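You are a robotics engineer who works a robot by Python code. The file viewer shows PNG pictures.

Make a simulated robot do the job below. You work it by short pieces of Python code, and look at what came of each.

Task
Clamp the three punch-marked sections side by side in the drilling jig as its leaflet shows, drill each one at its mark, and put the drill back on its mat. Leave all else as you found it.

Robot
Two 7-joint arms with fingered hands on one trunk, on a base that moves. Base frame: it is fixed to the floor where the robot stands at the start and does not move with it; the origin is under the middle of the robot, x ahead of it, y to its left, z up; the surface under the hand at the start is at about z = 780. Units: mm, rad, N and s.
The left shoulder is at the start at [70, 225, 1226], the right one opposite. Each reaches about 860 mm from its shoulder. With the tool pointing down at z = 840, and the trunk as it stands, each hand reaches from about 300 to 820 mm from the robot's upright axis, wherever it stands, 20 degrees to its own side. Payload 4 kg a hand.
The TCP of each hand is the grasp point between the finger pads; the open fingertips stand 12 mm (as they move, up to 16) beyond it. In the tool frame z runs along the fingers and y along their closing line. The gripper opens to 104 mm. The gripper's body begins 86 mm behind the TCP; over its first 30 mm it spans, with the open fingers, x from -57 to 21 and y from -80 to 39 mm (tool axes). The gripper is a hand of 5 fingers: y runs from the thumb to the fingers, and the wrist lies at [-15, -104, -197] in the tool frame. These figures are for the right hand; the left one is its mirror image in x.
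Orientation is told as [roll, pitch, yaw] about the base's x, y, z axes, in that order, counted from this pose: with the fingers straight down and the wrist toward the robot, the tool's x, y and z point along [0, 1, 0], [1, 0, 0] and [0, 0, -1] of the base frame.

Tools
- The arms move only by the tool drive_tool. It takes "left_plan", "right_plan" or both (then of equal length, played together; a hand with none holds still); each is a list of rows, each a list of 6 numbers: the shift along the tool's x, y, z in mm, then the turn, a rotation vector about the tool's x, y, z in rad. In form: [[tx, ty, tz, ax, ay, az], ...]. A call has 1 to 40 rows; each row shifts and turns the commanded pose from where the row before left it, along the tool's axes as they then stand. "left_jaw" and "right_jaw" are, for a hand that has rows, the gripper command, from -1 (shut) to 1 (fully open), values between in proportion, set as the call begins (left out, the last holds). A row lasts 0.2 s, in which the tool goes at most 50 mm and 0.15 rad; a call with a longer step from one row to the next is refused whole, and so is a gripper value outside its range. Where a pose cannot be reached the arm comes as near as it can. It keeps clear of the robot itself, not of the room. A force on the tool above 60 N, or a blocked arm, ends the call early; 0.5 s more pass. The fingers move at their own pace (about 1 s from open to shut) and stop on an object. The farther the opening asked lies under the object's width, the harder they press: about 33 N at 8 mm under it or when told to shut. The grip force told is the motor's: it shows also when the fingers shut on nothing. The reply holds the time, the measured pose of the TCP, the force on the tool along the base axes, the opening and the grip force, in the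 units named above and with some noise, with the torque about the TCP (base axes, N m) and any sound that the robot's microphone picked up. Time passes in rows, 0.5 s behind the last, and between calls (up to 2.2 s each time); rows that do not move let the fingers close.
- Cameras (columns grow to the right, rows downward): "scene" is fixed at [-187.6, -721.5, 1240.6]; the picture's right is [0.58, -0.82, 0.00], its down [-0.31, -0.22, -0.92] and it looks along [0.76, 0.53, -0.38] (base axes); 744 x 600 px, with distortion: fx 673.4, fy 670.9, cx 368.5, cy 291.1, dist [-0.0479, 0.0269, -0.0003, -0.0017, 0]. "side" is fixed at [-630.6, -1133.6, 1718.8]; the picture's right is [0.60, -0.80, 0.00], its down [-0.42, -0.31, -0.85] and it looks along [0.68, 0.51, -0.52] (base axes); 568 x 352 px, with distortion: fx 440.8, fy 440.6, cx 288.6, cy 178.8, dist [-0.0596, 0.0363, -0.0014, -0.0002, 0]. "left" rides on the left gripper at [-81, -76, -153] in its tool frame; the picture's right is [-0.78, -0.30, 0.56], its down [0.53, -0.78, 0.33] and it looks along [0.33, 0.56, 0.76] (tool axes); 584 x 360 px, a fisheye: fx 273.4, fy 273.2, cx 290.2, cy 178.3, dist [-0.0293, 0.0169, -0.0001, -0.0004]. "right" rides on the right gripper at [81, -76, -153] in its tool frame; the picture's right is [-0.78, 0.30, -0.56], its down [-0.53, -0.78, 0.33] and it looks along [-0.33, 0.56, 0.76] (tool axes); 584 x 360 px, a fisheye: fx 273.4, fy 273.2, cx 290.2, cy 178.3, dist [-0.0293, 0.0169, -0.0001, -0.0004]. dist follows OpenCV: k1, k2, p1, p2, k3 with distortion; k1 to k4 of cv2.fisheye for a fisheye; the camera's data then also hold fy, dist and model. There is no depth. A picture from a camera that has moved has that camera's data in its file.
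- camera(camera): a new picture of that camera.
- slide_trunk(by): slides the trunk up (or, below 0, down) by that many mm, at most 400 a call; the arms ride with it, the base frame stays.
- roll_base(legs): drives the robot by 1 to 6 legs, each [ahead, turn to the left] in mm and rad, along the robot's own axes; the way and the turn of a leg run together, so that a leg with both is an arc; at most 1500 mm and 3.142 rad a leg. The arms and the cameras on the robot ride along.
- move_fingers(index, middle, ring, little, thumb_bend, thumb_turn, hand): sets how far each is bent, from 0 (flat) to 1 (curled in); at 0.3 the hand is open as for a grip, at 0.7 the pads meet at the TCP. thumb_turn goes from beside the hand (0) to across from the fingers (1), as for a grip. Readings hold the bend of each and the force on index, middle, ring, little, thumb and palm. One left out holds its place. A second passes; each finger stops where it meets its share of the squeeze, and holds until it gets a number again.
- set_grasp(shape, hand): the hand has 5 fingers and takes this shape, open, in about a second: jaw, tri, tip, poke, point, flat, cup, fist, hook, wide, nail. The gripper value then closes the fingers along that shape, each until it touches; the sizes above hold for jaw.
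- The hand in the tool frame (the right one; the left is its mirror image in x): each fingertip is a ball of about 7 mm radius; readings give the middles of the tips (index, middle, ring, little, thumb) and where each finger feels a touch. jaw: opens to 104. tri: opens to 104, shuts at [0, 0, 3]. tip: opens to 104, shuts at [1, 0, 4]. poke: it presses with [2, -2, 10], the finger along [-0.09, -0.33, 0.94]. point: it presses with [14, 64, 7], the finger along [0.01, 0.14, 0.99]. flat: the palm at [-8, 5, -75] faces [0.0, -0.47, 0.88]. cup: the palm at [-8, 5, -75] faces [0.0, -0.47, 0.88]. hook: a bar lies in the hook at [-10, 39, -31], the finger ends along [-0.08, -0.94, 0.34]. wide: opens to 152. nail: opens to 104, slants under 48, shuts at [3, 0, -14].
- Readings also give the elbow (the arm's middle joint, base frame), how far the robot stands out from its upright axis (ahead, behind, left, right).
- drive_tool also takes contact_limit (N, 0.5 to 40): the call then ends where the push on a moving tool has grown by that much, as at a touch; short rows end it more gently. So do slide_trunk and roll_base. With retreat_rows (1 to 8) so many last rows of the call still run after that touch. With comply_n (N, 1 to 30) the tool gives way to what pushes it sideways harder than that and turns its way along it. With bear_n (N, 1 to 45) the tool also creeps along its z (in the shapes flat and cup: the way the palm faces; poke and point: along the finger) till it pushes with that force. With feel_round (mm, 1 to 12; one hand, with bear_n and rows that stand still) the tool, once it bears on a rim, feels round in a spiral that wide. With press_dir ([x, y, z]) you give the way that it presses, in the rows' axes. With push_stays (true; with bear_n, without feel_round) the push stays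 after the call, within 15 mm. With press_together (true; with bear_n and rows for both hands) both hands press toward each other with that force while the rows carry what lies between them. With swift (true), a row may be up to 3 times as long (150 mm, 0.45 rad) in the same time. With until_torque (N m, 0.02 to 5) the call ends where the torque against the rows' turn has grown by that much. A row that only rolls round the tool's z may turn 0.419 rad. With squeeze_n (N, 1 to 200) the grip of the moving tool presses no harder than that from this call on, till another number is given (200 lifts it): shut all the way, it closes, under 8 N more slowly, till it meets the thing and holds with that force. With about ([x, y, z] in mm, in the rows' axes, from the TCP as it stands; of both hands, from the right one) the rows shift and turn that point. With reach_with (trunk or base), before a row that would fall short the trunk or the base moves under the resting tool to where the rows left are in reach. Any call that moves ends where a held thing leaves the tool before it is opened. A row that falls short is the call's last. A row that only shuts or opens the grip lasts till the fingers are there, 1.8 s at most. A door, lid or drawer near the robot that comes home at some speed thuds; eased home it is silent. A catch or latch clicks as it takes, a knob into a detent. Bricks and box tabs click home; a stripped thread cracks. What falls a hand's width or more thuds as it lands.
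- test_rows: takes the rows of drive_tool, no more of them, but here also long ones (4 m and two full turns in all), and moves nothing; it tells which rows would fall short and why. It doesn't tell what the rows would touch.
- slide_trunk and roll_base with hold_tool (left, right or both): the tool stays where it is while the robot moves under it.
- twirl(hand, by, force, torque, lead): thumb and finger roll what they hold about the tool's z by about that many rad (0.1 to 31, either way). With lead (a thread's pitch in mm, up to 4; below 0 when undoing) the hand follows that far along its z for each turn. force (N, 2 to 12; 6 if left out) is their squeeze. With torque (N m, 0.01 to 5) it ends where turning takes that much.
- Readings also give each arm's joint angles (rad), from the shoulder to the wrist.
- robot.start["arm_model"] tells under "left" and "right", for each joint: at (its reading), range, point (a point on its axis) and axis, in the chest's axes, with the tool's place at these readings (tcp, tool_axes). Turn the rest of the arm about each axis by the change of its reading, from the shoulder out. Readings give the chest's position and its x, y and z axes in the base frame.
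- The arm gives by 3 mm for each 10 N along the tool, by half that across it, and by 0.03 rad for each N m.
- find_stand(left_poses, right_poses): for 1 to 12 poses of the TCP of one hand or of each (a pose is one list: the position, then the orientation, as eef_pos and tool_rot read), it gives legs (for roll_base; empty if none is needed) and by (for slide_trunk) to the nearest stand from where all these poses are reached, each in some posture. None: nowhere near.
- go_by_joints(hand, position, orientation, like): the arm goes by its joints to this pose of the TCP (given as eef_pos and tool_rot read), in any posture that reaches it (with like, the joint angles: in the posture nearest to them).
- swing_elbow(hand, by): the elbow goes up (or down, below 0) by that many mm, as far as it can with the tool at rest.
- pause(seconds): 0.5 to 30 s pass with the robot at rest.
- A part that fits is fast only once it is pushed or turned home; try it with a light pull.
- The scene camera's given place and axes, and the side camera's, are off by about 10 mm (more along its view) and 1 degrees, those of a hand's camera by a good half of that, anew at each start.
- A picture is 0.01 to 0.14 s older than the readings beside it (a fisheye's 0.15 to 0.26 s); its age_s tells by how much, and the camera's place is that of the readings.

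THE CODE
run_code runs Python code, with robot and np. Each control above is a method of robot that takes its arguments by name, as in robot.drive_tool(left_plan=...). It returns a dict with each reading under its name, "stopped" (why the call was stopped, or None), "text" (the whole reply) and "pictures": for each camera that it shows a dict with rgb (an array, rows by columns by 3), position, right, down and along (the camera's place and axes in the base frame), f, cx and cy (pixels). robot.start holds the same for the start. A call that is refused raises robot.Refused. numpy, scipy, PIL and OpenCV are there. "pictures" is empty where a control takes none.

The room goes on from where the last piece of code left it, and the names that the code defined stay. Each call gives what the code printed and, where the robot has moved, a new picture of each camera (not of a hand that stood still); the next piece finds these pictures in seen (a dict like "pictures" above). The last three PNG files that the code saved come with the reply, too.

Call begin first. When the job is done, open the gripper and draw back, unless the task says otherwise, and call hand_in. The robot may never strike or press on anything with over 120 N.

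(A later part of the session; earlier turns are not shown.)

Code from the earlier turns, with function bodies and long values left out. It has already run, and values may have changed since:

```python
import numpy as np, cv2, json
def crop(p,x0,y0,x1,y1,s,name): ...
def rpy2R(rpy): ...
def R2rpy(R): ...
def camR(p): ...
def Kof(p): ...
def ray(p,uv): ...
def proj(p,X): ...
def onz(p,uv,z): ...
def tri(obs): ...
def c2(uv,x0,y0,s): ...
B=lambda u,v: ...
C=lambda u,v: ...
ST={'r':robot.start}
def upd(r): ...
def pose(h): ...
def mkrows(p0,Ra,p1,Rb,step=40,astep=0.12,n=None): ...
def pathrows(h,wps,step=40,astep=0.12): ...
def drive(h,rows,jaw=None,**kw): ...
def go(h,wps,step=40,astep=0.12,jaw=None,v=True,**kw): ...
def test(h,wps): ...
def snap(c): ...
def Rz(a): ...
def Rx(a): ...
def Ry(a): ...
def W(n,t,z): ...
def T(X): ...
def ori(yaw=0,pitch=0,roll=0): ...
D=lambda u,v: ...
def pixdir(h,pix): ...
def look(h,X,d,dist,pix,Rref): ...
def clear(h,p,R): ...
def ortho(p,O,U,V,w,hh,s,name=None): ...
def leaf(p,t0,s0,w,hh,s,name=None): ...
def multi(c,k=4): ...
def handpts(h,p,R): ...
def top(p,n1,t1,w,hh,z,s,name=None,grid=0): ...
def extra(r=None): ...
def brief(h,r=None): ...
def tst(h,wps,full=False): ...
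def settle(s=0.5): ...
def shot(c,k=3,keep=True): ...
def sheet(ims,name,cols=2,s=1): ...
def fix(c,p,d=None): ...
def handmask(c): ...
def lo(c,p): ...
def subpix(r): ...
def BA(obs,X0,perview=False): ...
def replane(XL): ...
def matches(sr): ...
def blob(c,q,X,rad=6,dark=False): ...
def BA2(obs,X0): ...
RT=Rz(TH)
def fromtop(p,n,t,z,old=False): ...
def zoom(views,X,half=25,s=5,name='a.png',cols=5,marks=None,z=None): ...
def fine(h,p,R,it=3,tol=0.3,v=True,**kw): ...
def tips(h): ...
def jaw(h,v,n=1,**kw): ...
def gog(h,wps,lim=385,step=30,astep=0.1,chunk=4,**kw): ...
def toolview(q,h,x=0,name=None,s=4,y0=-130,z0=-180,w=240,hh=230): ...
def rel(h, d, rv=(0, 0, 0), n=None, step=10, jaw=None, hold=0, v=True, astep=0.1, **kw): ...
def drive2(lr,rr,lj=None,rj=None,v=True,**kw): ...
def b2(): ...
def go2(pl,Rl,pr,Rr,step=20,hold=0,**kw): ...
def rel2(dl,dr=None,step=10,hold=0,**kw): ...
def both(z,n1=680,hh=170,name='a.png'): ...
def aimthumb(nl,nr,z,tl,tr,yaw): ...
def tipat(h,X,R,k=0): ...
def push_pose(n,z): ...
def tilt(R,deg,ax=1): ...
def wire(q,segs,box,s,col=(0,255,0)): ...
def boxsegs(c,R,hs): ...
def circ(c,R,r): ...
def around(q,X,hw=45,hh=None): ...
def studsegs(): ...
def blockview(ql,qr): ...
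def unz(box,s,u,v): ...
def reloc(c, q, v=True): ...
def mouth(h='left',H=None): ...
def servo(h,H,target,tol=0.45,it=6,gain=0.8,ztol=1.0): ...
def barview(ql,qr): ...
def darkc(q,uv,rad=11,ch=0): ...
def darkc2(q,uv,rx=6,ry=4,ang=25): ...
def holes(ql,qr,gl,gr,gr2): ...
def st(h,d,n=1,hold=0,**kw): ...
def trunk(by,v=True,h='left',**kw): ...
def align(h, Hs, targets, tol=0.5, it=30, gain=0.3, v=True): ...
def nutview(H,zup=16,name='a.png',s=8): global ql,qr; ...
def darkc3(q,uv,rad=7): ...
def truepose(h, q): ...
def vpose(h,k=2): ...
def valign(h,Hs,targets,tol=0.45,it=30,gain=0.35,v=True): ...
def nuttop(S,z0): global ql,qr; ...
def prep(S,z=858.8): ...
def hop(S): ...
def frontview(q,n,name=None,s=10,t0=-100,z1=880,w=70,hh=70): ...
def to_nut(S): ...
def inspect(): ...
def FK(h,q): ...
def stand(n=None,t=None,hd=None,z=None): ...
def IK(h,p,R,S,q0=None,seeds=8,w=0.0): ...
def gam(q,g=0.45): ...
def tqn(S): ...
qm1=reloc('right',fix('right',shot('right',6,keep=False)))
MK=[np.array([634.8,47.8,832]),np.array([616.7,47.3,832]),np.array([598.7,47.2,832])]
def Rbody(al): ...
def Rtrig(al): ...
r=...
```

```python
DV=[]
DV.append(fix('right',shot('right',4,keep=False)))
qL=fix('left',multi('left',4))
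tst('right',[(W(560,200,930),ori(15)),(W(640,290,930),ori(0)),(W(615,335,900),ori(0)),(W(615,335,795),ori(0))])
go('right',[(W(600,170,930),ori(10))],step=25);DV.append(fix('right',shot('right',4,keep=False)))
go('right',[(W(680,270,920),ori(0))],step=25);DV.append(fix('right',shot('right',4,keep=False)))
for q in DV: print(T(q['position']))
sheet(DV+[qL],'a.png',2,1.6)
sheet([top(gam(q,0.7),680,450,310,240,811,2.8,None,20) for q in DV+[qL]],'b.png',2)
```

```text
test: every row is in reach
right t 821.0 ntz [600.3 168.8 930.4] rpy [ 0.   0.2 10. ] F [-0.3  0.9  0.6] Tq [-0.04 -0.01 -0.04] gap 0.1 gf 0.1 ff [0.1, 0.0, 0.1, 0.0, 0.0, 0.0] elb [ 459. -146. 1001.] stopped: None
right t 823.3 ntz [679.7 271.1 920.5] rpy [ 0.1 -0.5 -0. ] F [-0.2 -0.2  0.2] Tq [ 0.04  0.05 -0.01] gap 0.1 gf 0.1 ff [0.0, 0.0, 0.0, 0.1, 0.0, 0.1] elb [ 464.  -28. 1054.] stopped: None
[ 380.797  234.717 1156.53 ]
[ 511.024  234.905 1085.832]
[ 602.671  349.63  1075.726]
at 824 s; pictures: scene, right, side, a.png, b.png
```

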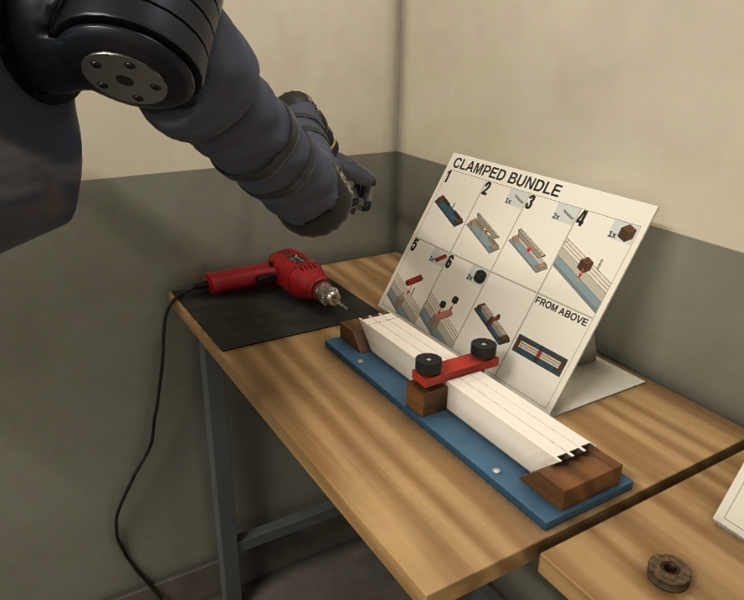

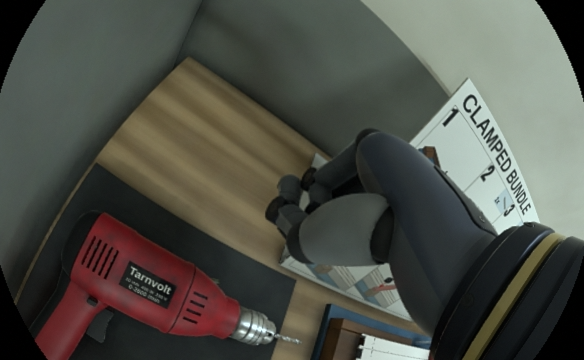

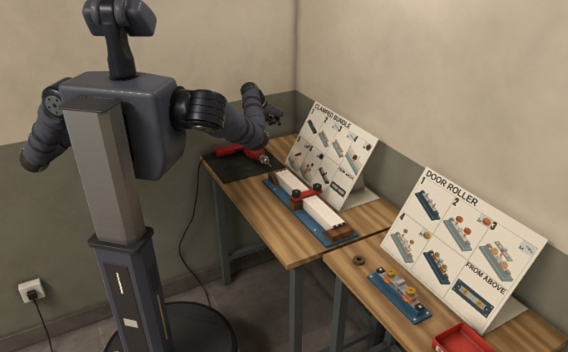

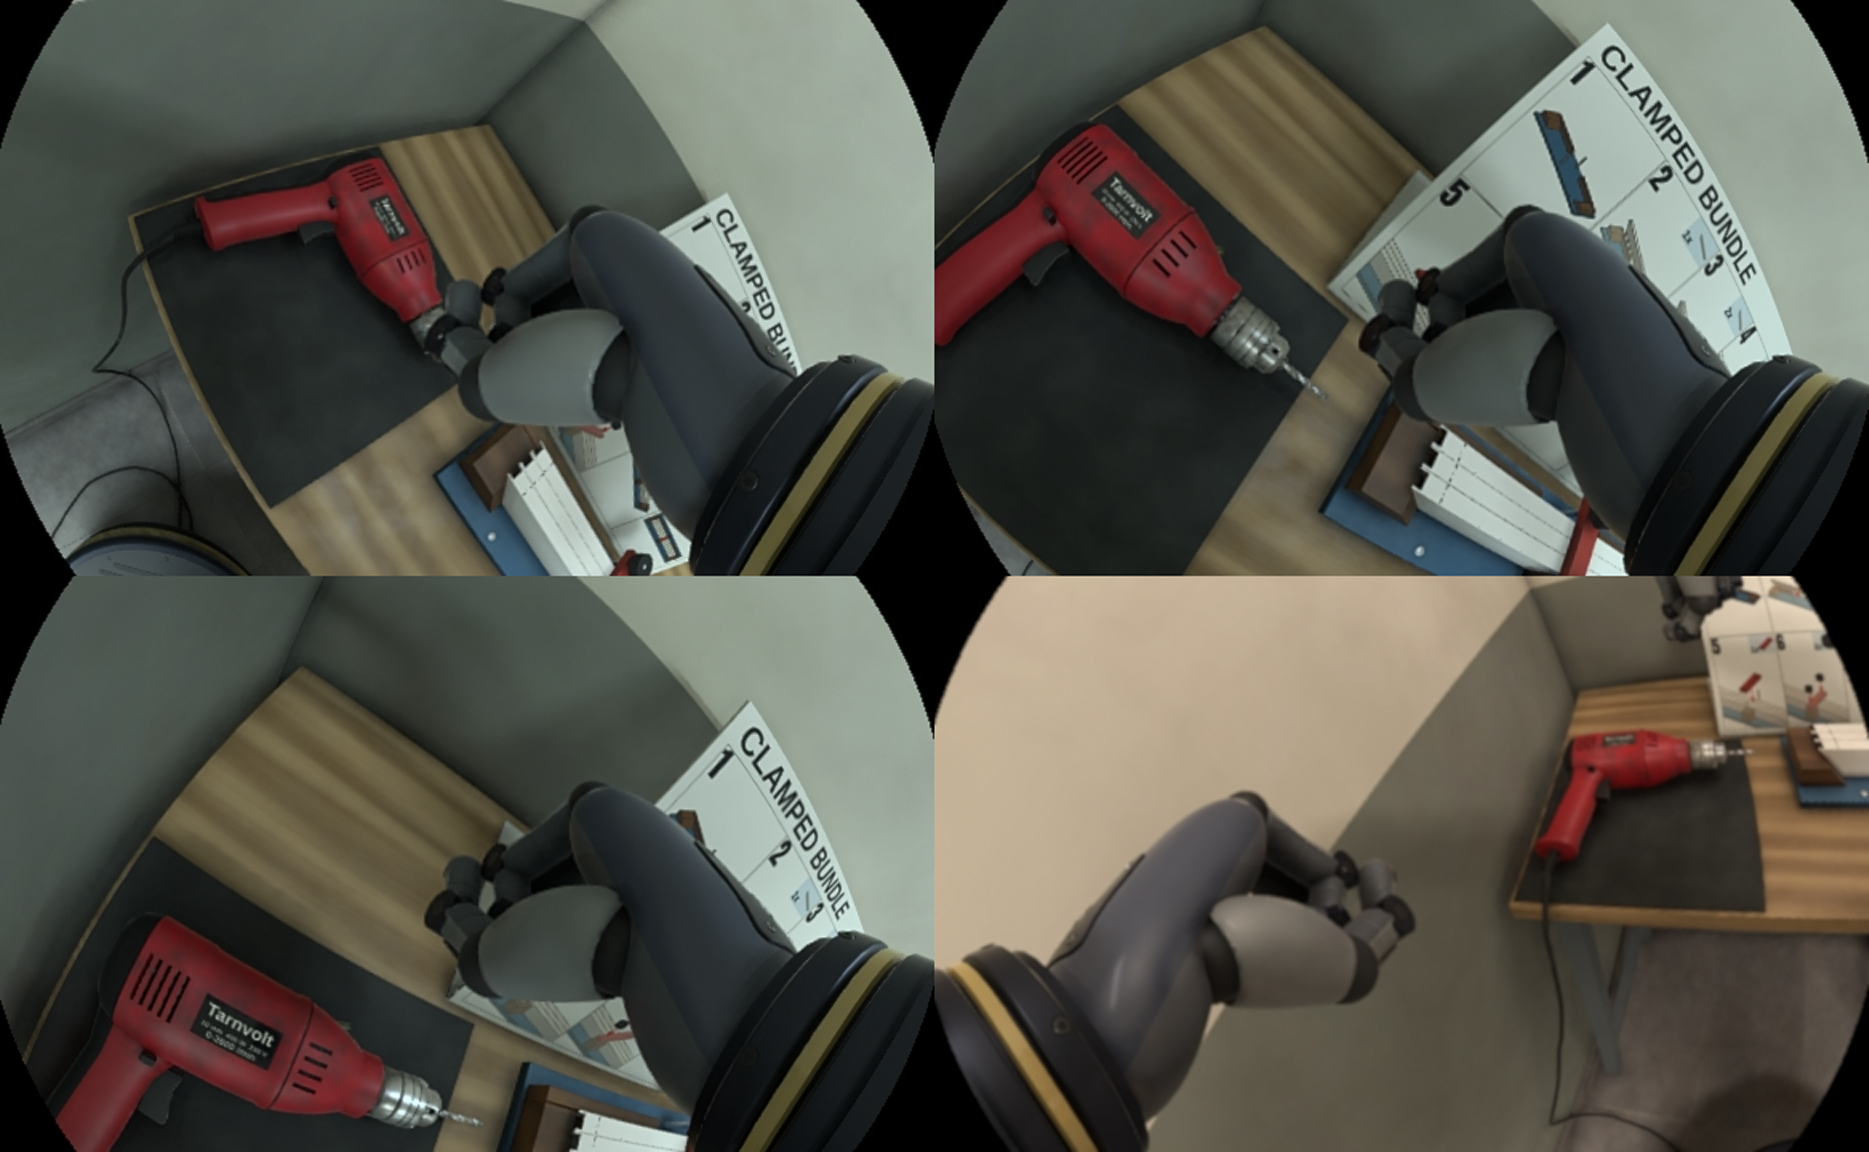

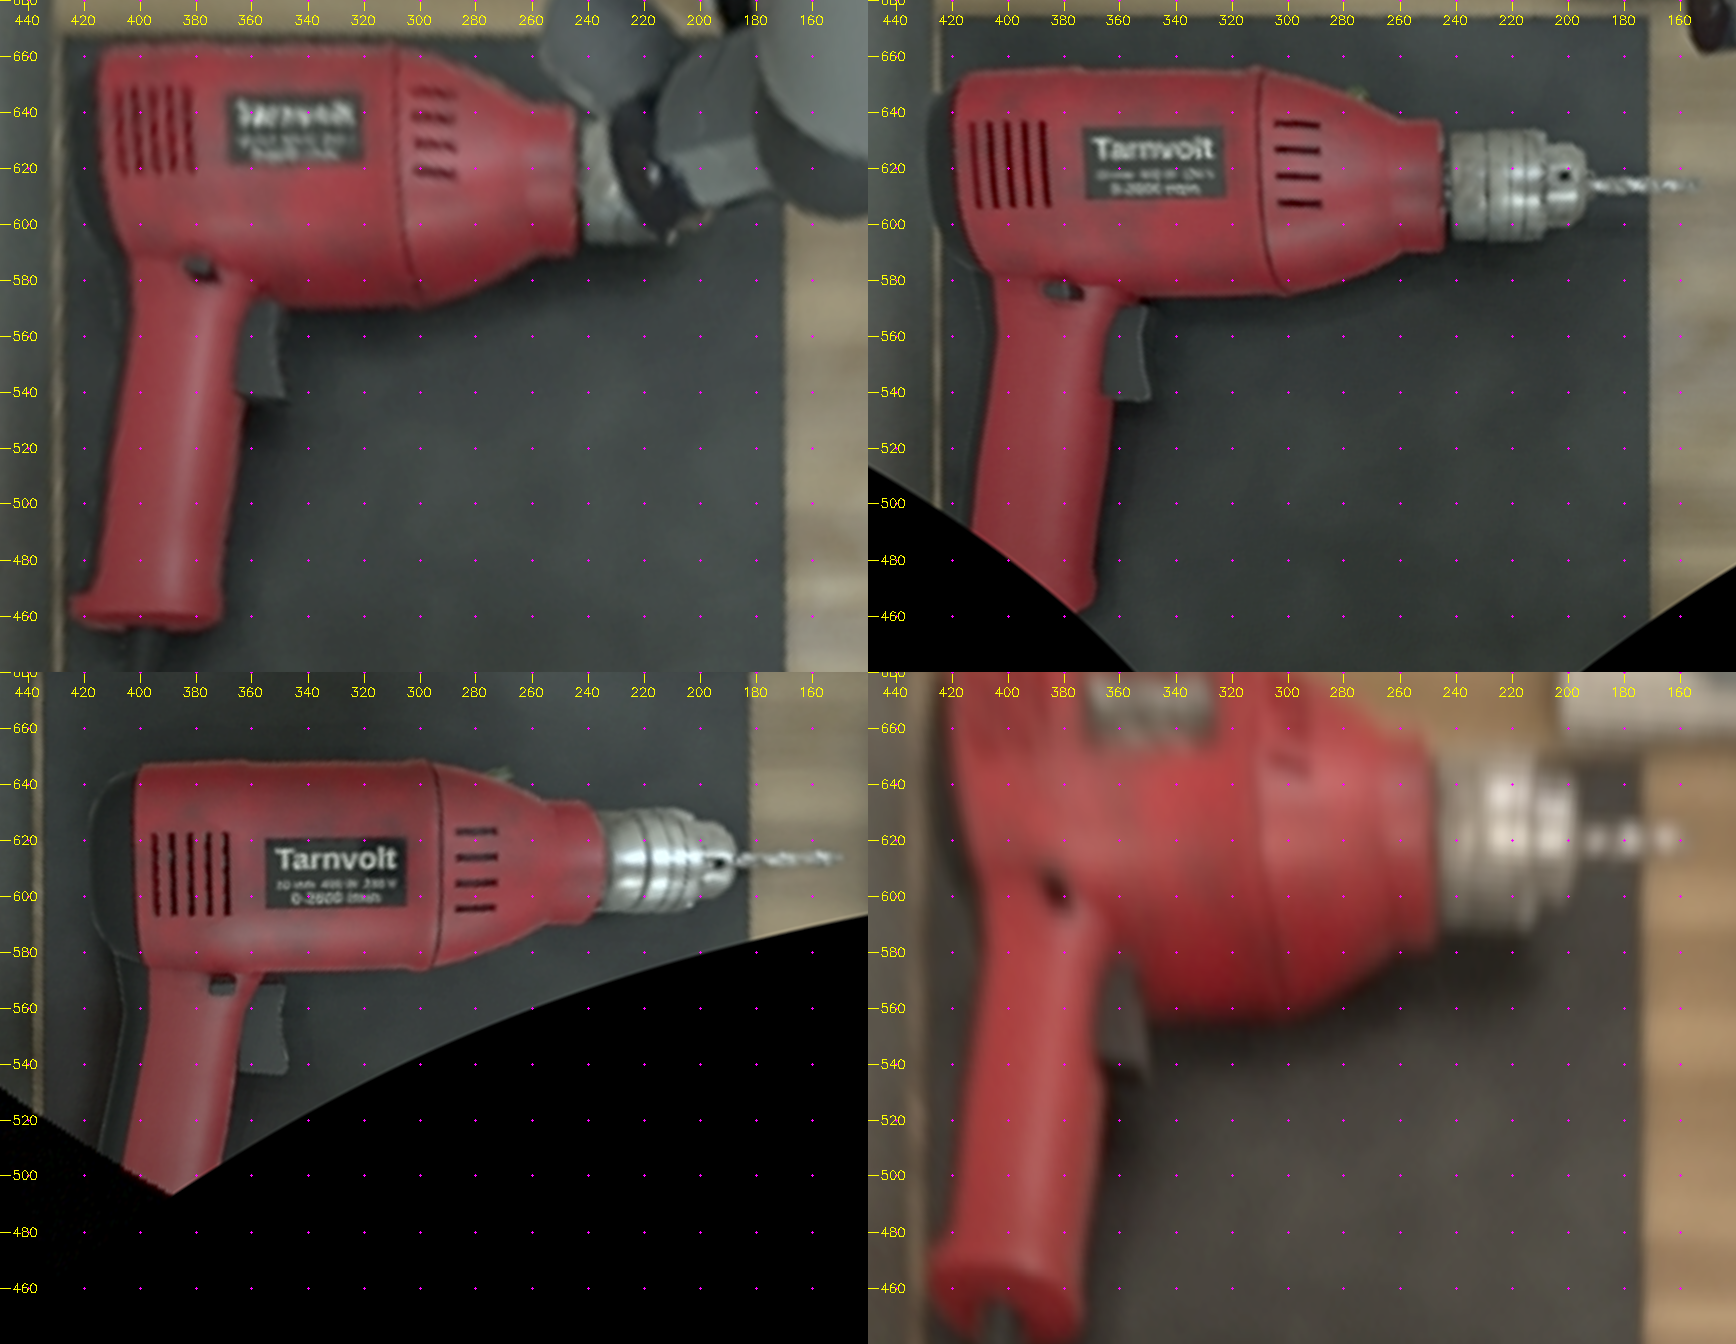

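```python
def px2(k,u,v):
    u-=868*(k%2);v-=672*(k//2);q=(DV+[qL])[k];return (q,proj(q,W(680-(v+.5)/2.8,450-(u+.5)/2.8,811))[0])
feat={'tip':[(1,1699,186),(2,843,857)],'labTL':[(0,226,93),(1,1085,127),(2,266,838)],'labBR':[(0,364,164),(1,1226,198),(2,406,907)],
'trigcorner':[(0,287,400),(1,1150,401),(2,288,1074)],'trigtop':[(0,281,303),(1,1147,307),(2,286,986)],'jaw':[(1,1591,185),(2,738,859)],'slot4':[(0,437,175),(1,1300,204),(2,476,908)],'slot1':[(0,435,93),(1,1297,124),(2,477,831)]}
for k,v in feat.items():
    X,e=tri([px2(*a) for a in v]);print(k,T(X).round(1),e)
```

```text
tip [612.6 153.8 816.2] [1.3, 1.3]
labTL [618.  354.2 848. ] [0.5, 0.4, 0.1]
labBR [596.7 310.9 846.3] [0.2, 0.2, 0.2]
trigcorner [536.4 347.3 813. ] [0.6, 0.9, 0.4]
trigtop [568.6 347.7 816.8] [0.2, 0.3, 0.2]
jaw [611.8 192.2 819.1] [1.2, 1.2]
slot4 [596.1 288.4 842.3] [0.2, 0.3, 0.4]
slot1 [620.2 288.7 845.3] [0.1, 0.3, 0.2]
at 824 s; pictures: none, as the robot has not moved
```

```python
DR0=dict(tip=W(611.8,153.8,816.5))
go('right',[(W(611,332,920),ori(0,-2,0))],step=20)
upd(robot.set_grasp(shape='jaw',hand='right'));jaw('right',1,2,squeeze_n=200)
go('right',[(W(611,333,870),ori(0,-2,0))],step=15);print(tips('right'))
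trunk(-40,h='right',contact_limit=3);brief('right');print(tips('right'))
q=fix('right',shot('right',3,keep=False))
sheet([gam(q,0.7)],'a.png',1,2.5)
```

```text
right t 825.2 ntz [610.5 333.3 920.2] rpy [ 0.1 -2.2 -0. ] F [-0.1  0.   0.5] Tq [-0.04  0.   -0.03] gap 0.1 gf 0.0 ff [0.0, 0.0, 0.0, 0.0, 0.0, 0.0] elb [ 426.   19. 1062.] stopped: None
right t 827.9 ntz [610.6 333.  872.1] rpy [-0.  -2.1 -0. ] F [-0.5  0.6 -0.2] Tq [-0.    0.01  0.02] gap 101.5 gf 0.0 ff [0.1, 0.1, 0.0, 0.0, 0.0, 0.0] elb [ 419.   20. 1054.] stopped: None
[[669.344 338.668 870.67 ]
 [669.63  321.668 870.781]
 [670.376 305.267 874.712]
 [663.757 290.071 891.079]
 [550.64  333.235 868.478]]
trunk -40 chest z 1212.8 F [ 0.8 -1.   0.3] stopped None
right t 831.2 ntz [612.2 333.4 831.2] rpy [ 0.1 -2.1 -0. ] F [ 0.8 -1.   0.3] Tq [0. 0. 0.] gap 101.5 gf 0.1 ff [0.0, 0.0, 0.0, 0.1, 0.0, 0.0] elb [ 422.   18. 1017.] stopped: None
[[670.924 339.06  829.776]
 [671.211 322.06  829.87 ]
 [671.958 305.656 833.784]
 [665.34  290.443 850.136]
 [552.221 333.625 827.578]]
at 832 s; pictures: scene, right, left, side, a.png
```

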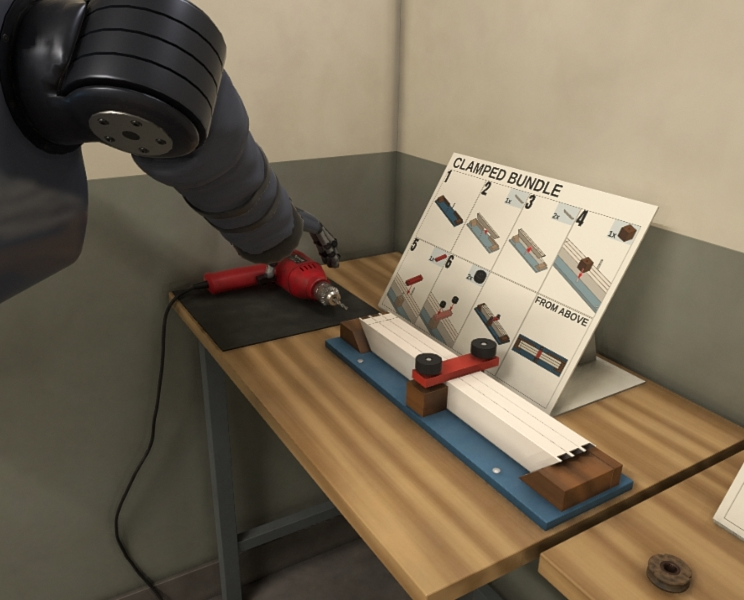

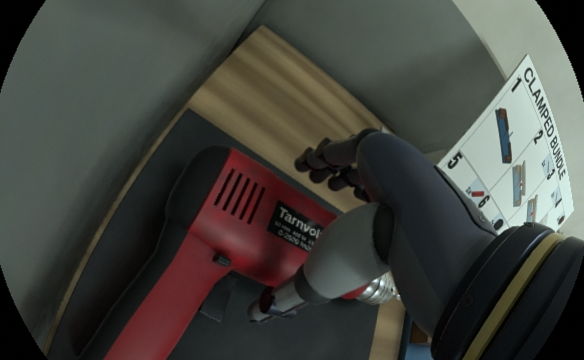

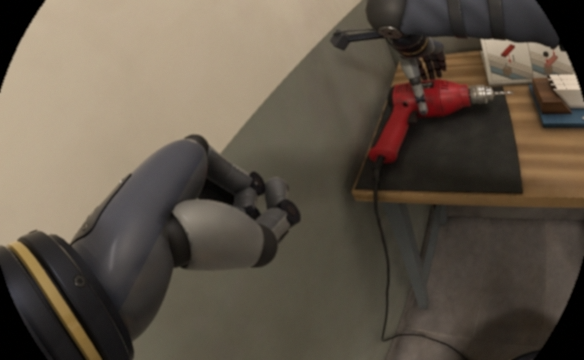

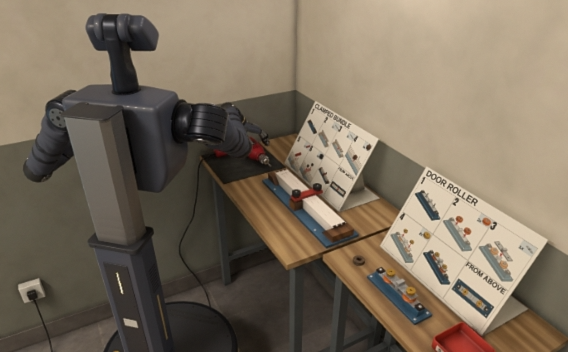

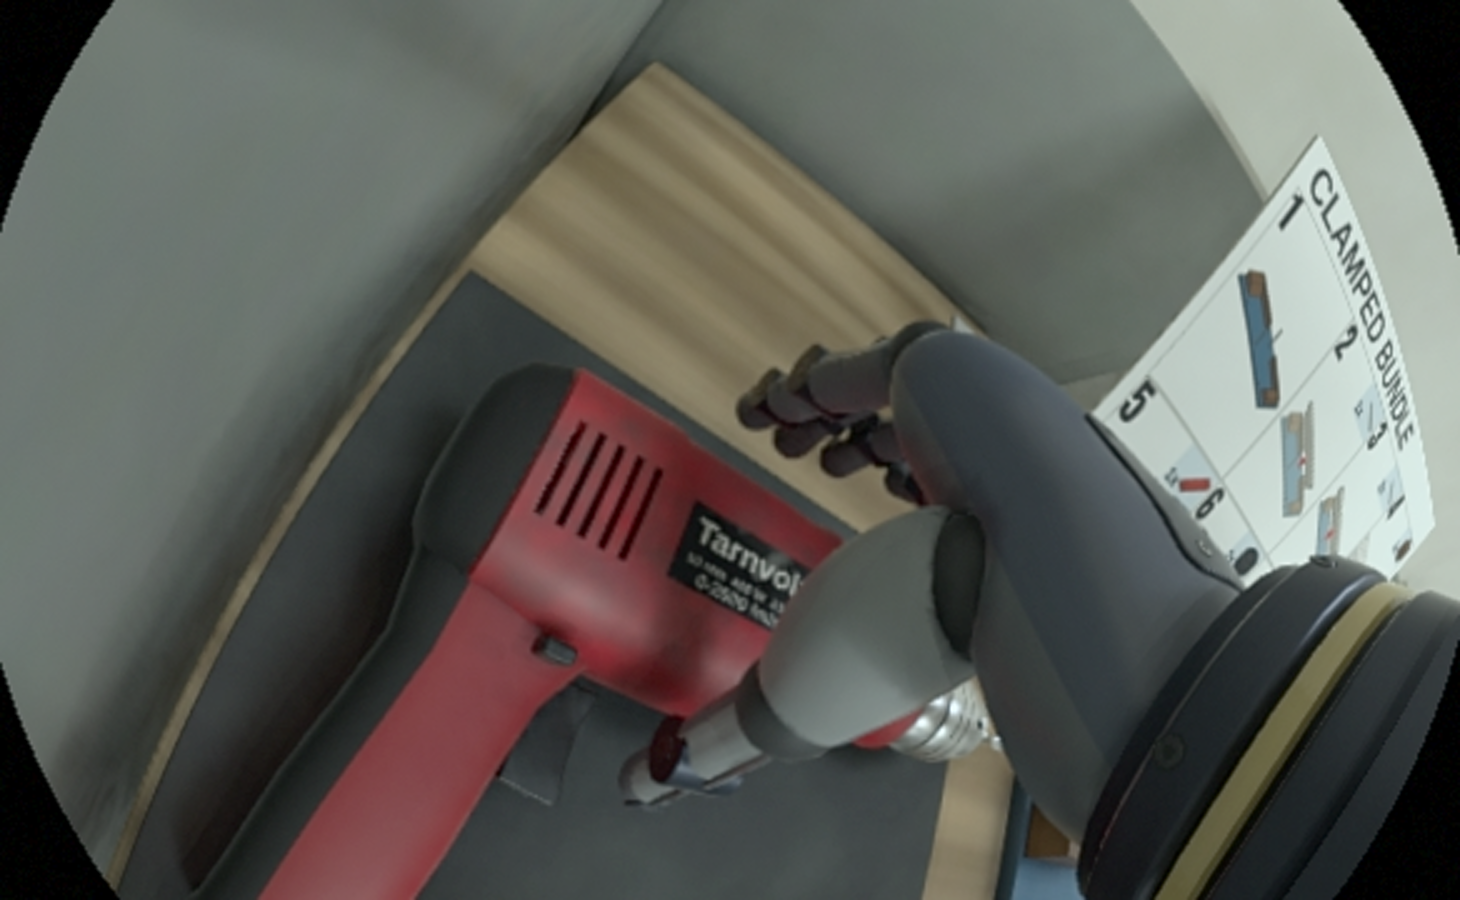

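```python
trunk(799.5-pose('right')[0][2],h='right',contact_limit=3);brief('right');print(tips('right'))
jaw('right',0.65,3);brief('right');print(tips('right'))
jaw('right',-1,5,squeeze_n=200);brief('right');print(tips('right'),ST['r']['right_bend'])
qg0=fix('right',shot('right',3,keep=False));brief('right')
sheet([gam(qg0,0.7)],'a.png',1,2.5)
```

```text
trunk -31.600000000000023 chest z 1182.0 F [-0.7 -0.6  0.7] stopped None
right t 834.1 ntz [610.7 333.1 800.1] rpy [ 0.1 -2.1 -0. ] F [-0.7 -0.6  0.7] Tq [-0.01 -0.03  0.  ] gap 101.5 gf 0.1 ff [0.0, 0.0, 0.0, 0.1, 0.1, 0.1] elb [420.  17. 984.] stopped: None
[[669.393 338.804 798.676]
 [669.68  321.804 798.77 ]
 [670.427 305.399 802.684]
 [663.809 290.187 819.036]
 [550.69  333.369 796.478]]
right t 836.0 ntz [610.8 333.  799.8] rpy [ 0.1 -2.1 -0. ] F [ 0.   0.  -0.4] Tq [ 0.04  0.02 -0.03] gap 85.1 gf 0.1 ff [0.0, 0.1, 0.0, 0.1, 0.0, 0.0] elb [420.  17. 984.] stopped: None
   >> left_mean force: [0.03, -0.14, -0.18]
   >> right_mean force: [-0.7, 0.24, -0.13]
[[660.893 338.827 797.758]
 [660.491 321.228 797.526]
 [660.842 305.224 801.326]
 [661.33  289.807 817.64 ]
 [559.722 332.383 795.007]]
right t 838.2 ntz [610.3 333.5 798.4] rpy [-0.1 -1.9  0.3] F [-1.6 -1.4 -0.2] Tq [-0.03  0.02  0.17] gap 54.2 gf 32.8 ff [17.8, 9.5, 4.9, 2.8, 36.0, 0.0] elb [421.  20. 986.] stopped: None
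   >> left_mean force: [-0.04, -0.04, 0.13]
   >> right_mean force: [-0.01, -0.44, -0.12]
   >> right_touch: [[6.0, 33.5, 1.5], [-11.0, 33.8, 1.2], [-26.9, 33.5, 0.1], [-42.4, 32.8, -18.7], [1.7, -33.2, -1.8]]
[[647.383 339.8   795.848]
 [647.512 322.598 794.783]
 [648.804 307.216 800.458]
 [647.114 290.329 811.638]
 [572.928 334.197 794.125]] [0.47, 0.47, 0.46, 0.49, 0.55, 0.99]
right t 838.8 ntz [610.3 333.5 798.4] rpy [-0.1 -1.9  0.2] F [-0.9 -0.5 -0.1] Tq [-0.03  0.02  0.22] gap 53.9 gf 33.0 ff [17.8, 9.6, 4.8, 3.3, 36.4, 0.0] elb [421.  20. 986.] stopped: None
   >> left_mean force: [0.23, 0.44, 0.11]
   >> right_mean force: [-1.87, -0.27, -0.1]
   >> right_touch: [[6.2, 34.0, 0.7], [-11.8, 33.9, 1.4], [-27.3, 34.2, -0.3], [-42.8, 33.5, -18.6], [0.9, -32.4, -3.1]]
at 839 s; pictures: scene, right, left, side, a.png
```

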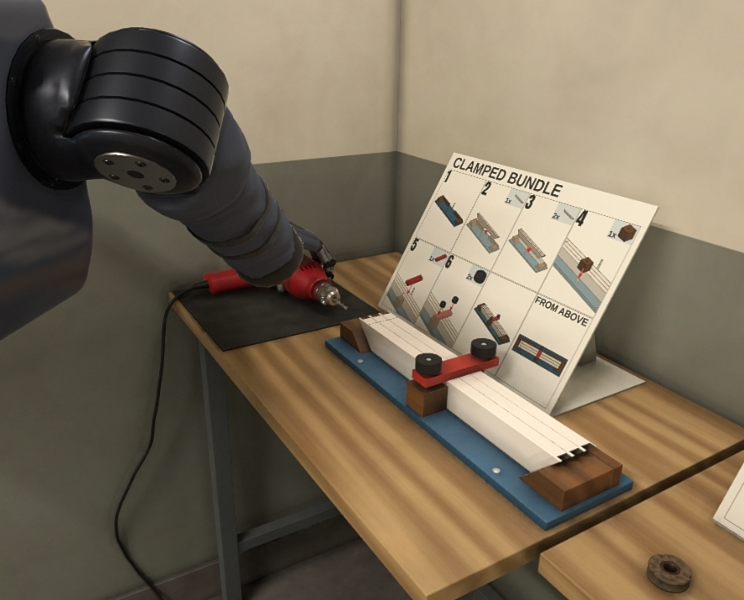

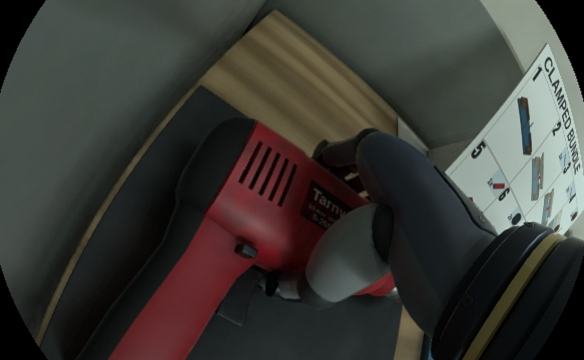

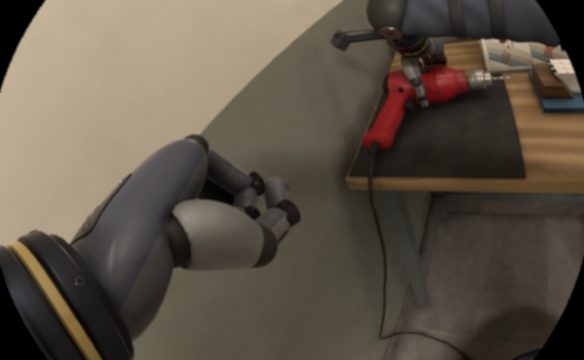

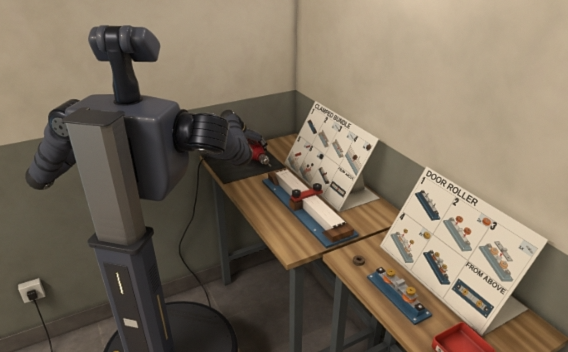

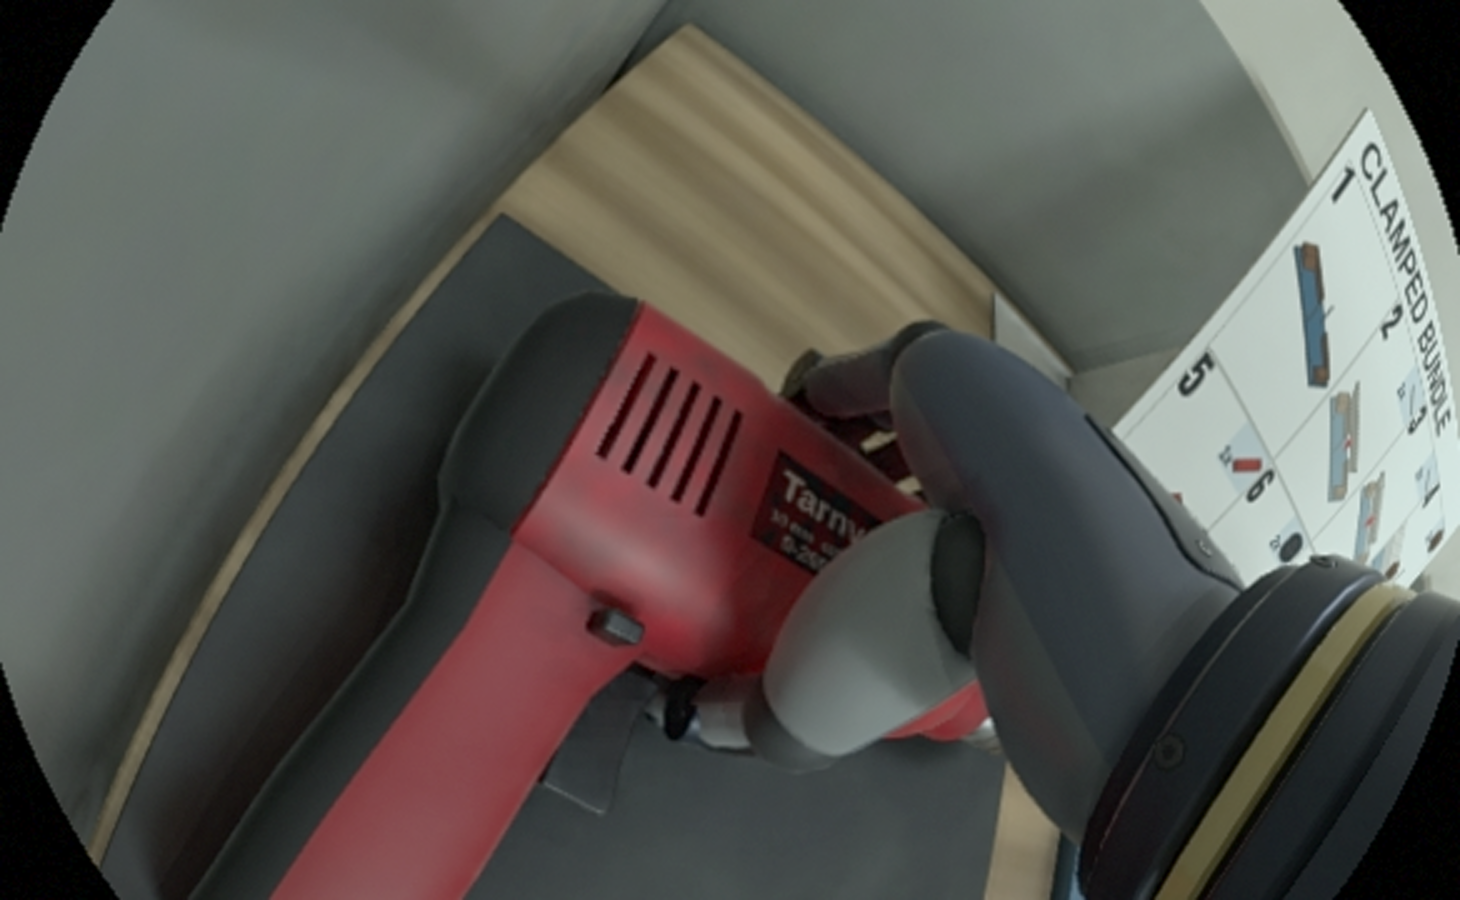

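```python
for dz in (6,6,8):
    trunk(dz,h='right');settle();brief('right')
q=fix('right',shot('right',3,keep=False));ql=fix('left',multi('left',3))
ov=q['rgb'].copy();ov[...,1]=qg0['rgb'][...,1]
sheet([gam(q,0.7),gam(dict(q,rgb=ov),0.7)],'a.png',1,2)
crop(ql,320,0,584,200,4,'b.png')
```

```text
trunk 6 chest z 1185.1 F [-0.6  0.1 -9.1] stopped None
right t 840.1 ntz [611.  332.7 799.3] rpy [ 0.  -2.3  0.1] F [-1.  -0.4 -8.8] Tq [ 0.02 -0.17  0.1 ] gap 53.0 gf 32.7 ff [18.3, 8.4, 4.8, 3.9, 37.9, 0.1] elb [419.  16. 988.] stopped: None
   >> left_mean force: [-0.03, -0.33, -0.25]
   >> right_mean force: [-1.24, 0.12, -9.41]
   >> right_touch: [[5.8, 33.7, 0.5], [-10.8, 33.8, 0.8], [-26.7, 33.2, -0.2], [-43.1, 33.3, -17.7], [1.6, -34.3, -2.7]]
trunk 6 chest z 1189.1 F [  1.   -0.3 -11.3] stopped None
right t 841.7 ntz [613.2 332.5 808.5] rpy [-0.1 -1.9  0.1] F [ -0.4  -0.7 -12.8] Tq [ 0.02 -0.26  0.04] gap 52.9 gf 33.1 ff [18.9, 8.7, 5.0, 2.6, 36.9, 0.1] elb [420.  15. 996.] stopped: None
   >> left_mean force: [0.2, -0.25, 0.16]
   >> right_mean force: [0.33, -0.13, -13.01]
   >> right_touch: [[6.8, 33.7, 0.3], [-11.2, 34.3, 1.2], [-27.2, 34.1, 0.4], [-41.4, 33.5, -16.9], [0.8, -32.8, -4.0]]
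trunk 8 chest z 1199.2 F [ -0.1  -0.4 -12. ] stopped None
right t 843.2 ntz [612.6 332.8 816.6] rpy [ 0.  -1.9  0.2] F [ -0.3   0.1 -12.9] Tq [ 0.05 -0.25  0.  ] gap 52.9 gf 33.5 ff [18.5, 8.7, 5.6, 3.2, 37.6, 0.0] elb [ 420.   18. 1004.] stopped: None
   >> left_mean force: [0.05, 0.33, 0.43]
   >> right_mean force: [0.1, 0.04, -12.69]
   >> right_touch: [[5.8, 34.0, 1.5], [-10.9, 33.5, 0.6], [-26.9, 34.6, 0.3], [-42.2, 32.7, -16.8], [1.1, -34.0, -3.8]]
at 844 s; pictures: scene, right, left, side, a.png, b.png
```

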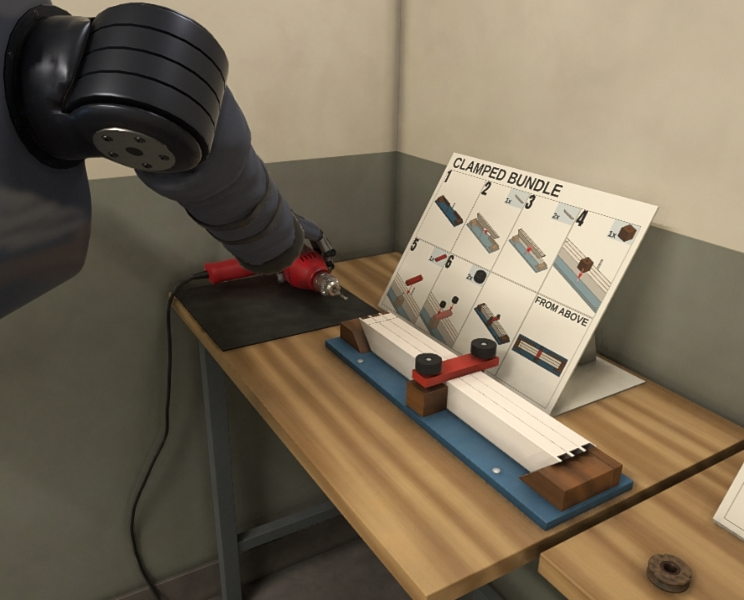

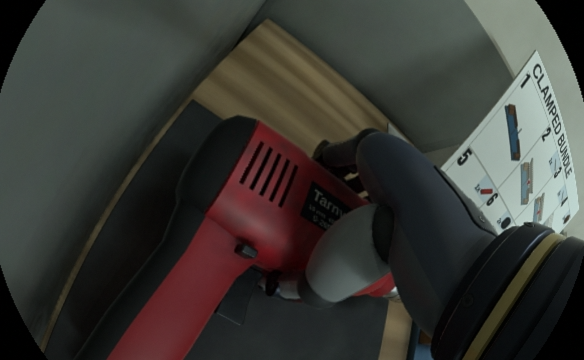

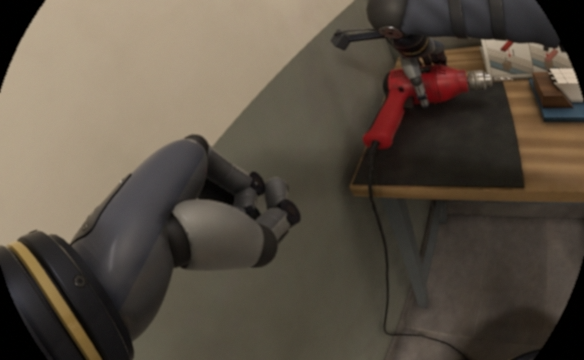

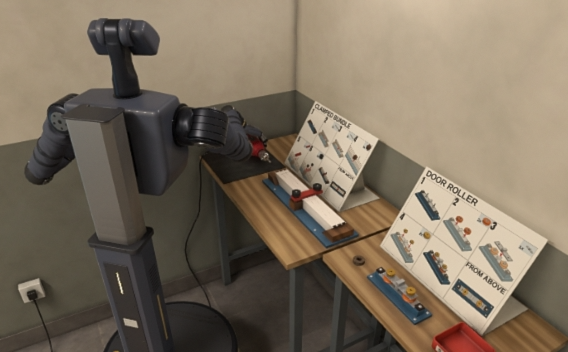

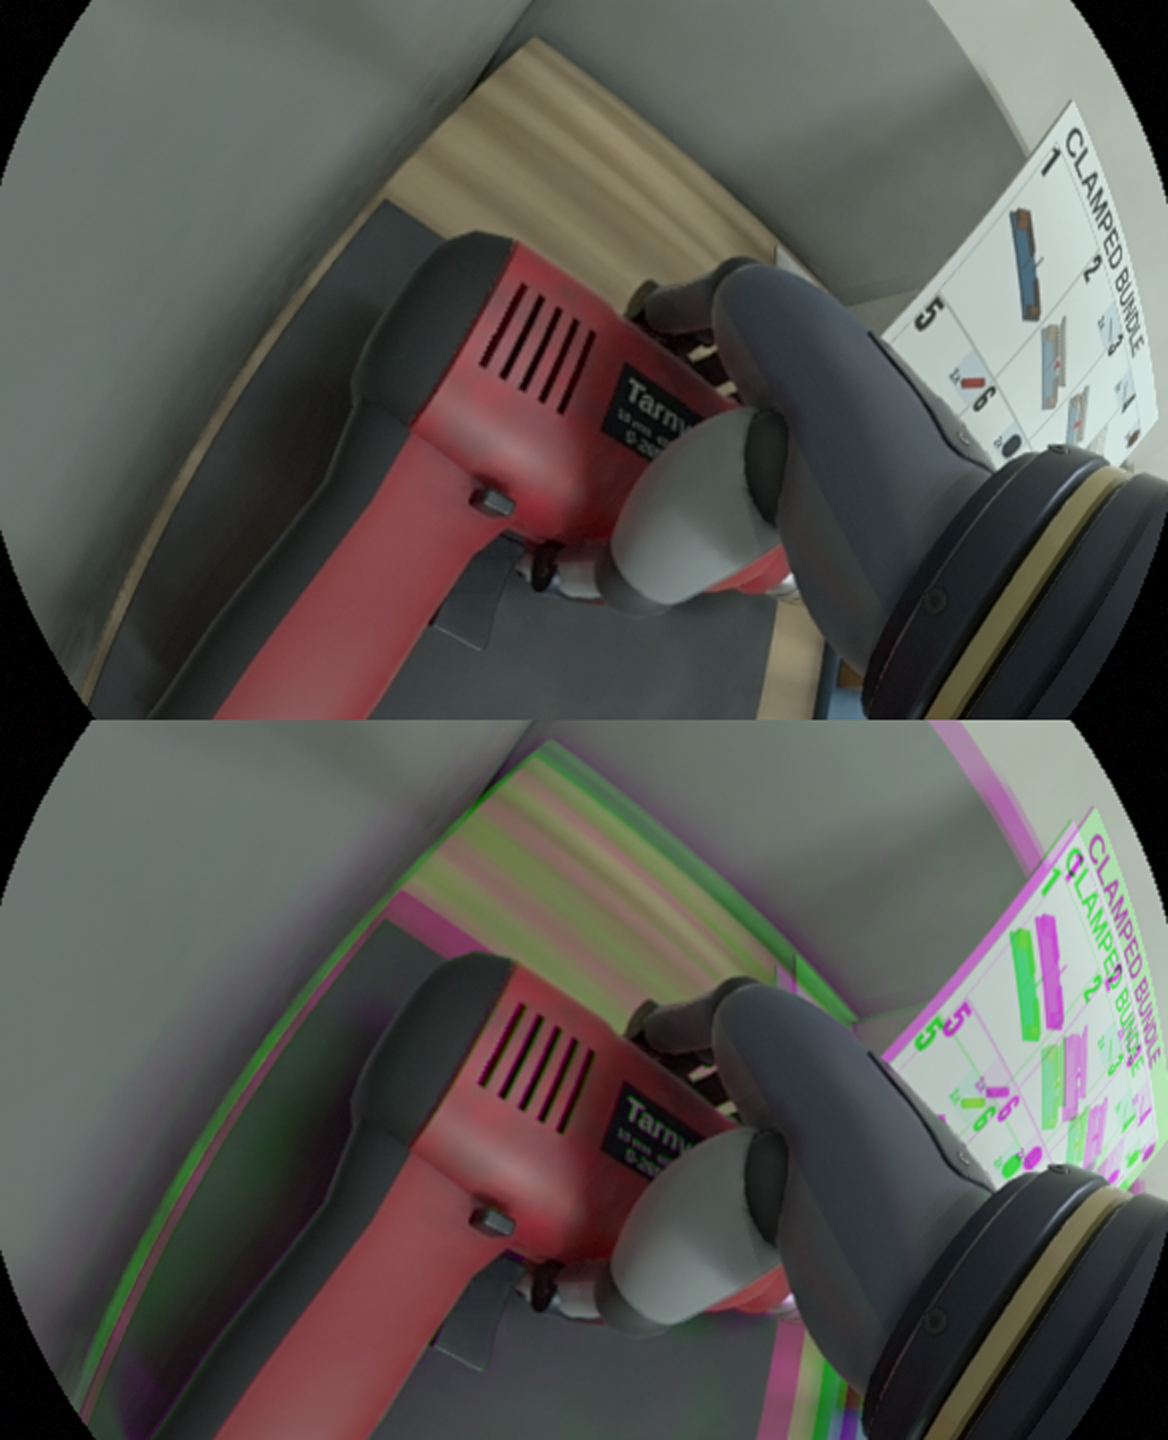

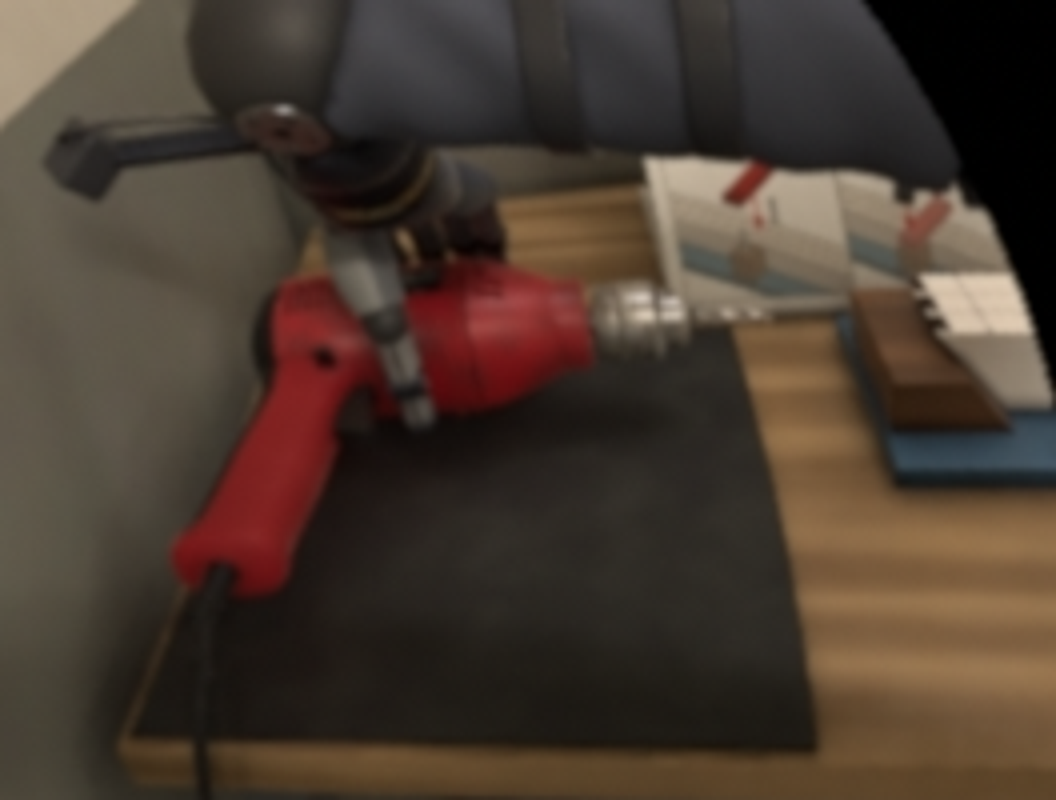

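```python
pg,Rg=truepose('right',qg0)
TIP=Rg.T@(DR0['tip']-pg);print('tip in tool',TIP)
GR0=(pg.copy(),Rg.copy())
trunk(90,h='right')
wps=[(W(580,290,925),ori(0,-2,20)),(W(565,275,955),ori(0,-1,45)),(W(560,265,985),ori(0,0,70)),(W(560,260,1000),ori(0,0,90))]
tst('right',wps)
for w in wps[:2]:
    r=go('right',[w],step=10,astep=0.05);print('tip',mouth('right',TIP))
    if r['stopped']:break
```

```text
tip in tool [-179.142   -0.026  -18.153]
trunk 90 chest z 1289.8 F [  0.2   0.2 -13.1] stopped None
   test: every row is in reach
right t 848.5 ntz [578.2 289.5 926.7] rpy [20.1 -1.5  0.1] F [  0.    0.  -12.9] Tq [ 0.08 -0.33  0.04] gap 52.8 gf 33.1 ff [18.0, 9.6, 5.2, 3.6, 38.4, 0.2] elb [ 423.  -90. 1024.] stopped: None
   >> right_touch: [[5.9, 34.4, 0.2], [-10.7, 34.2, 1.6], [-27.3, 35.7, 0.5], [-43.3, 34.0, -17.2], [-1.5, -32.4, -3.6]]
tip [579.665 115.041 882.166]
right t 851.1 ntz [565.1 274.1 955.8] rpy [44.9 -1.1 -0. ] F [ -0.4   0.1 -12.9] Tq [ 0.15 -0.4   0.  ] gap 53.0 gf 32.9 ff [17.6, 9.1, 5.0, 4.5, 38.1, 0.1] elb [ 398. -170.  996.] stopped: None
   >> right_touch: [[5.9, 33.8, -0.1], [-12.2, 33.7, 1.3], [-28.4, 35.2, 0.4], [-43.6, 33.5, -18.6], [-1.0, -32.8, -3.4]]
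tip [567.185 134.318 842.319]
at 851 s; pictures: scene, right, left, side
```

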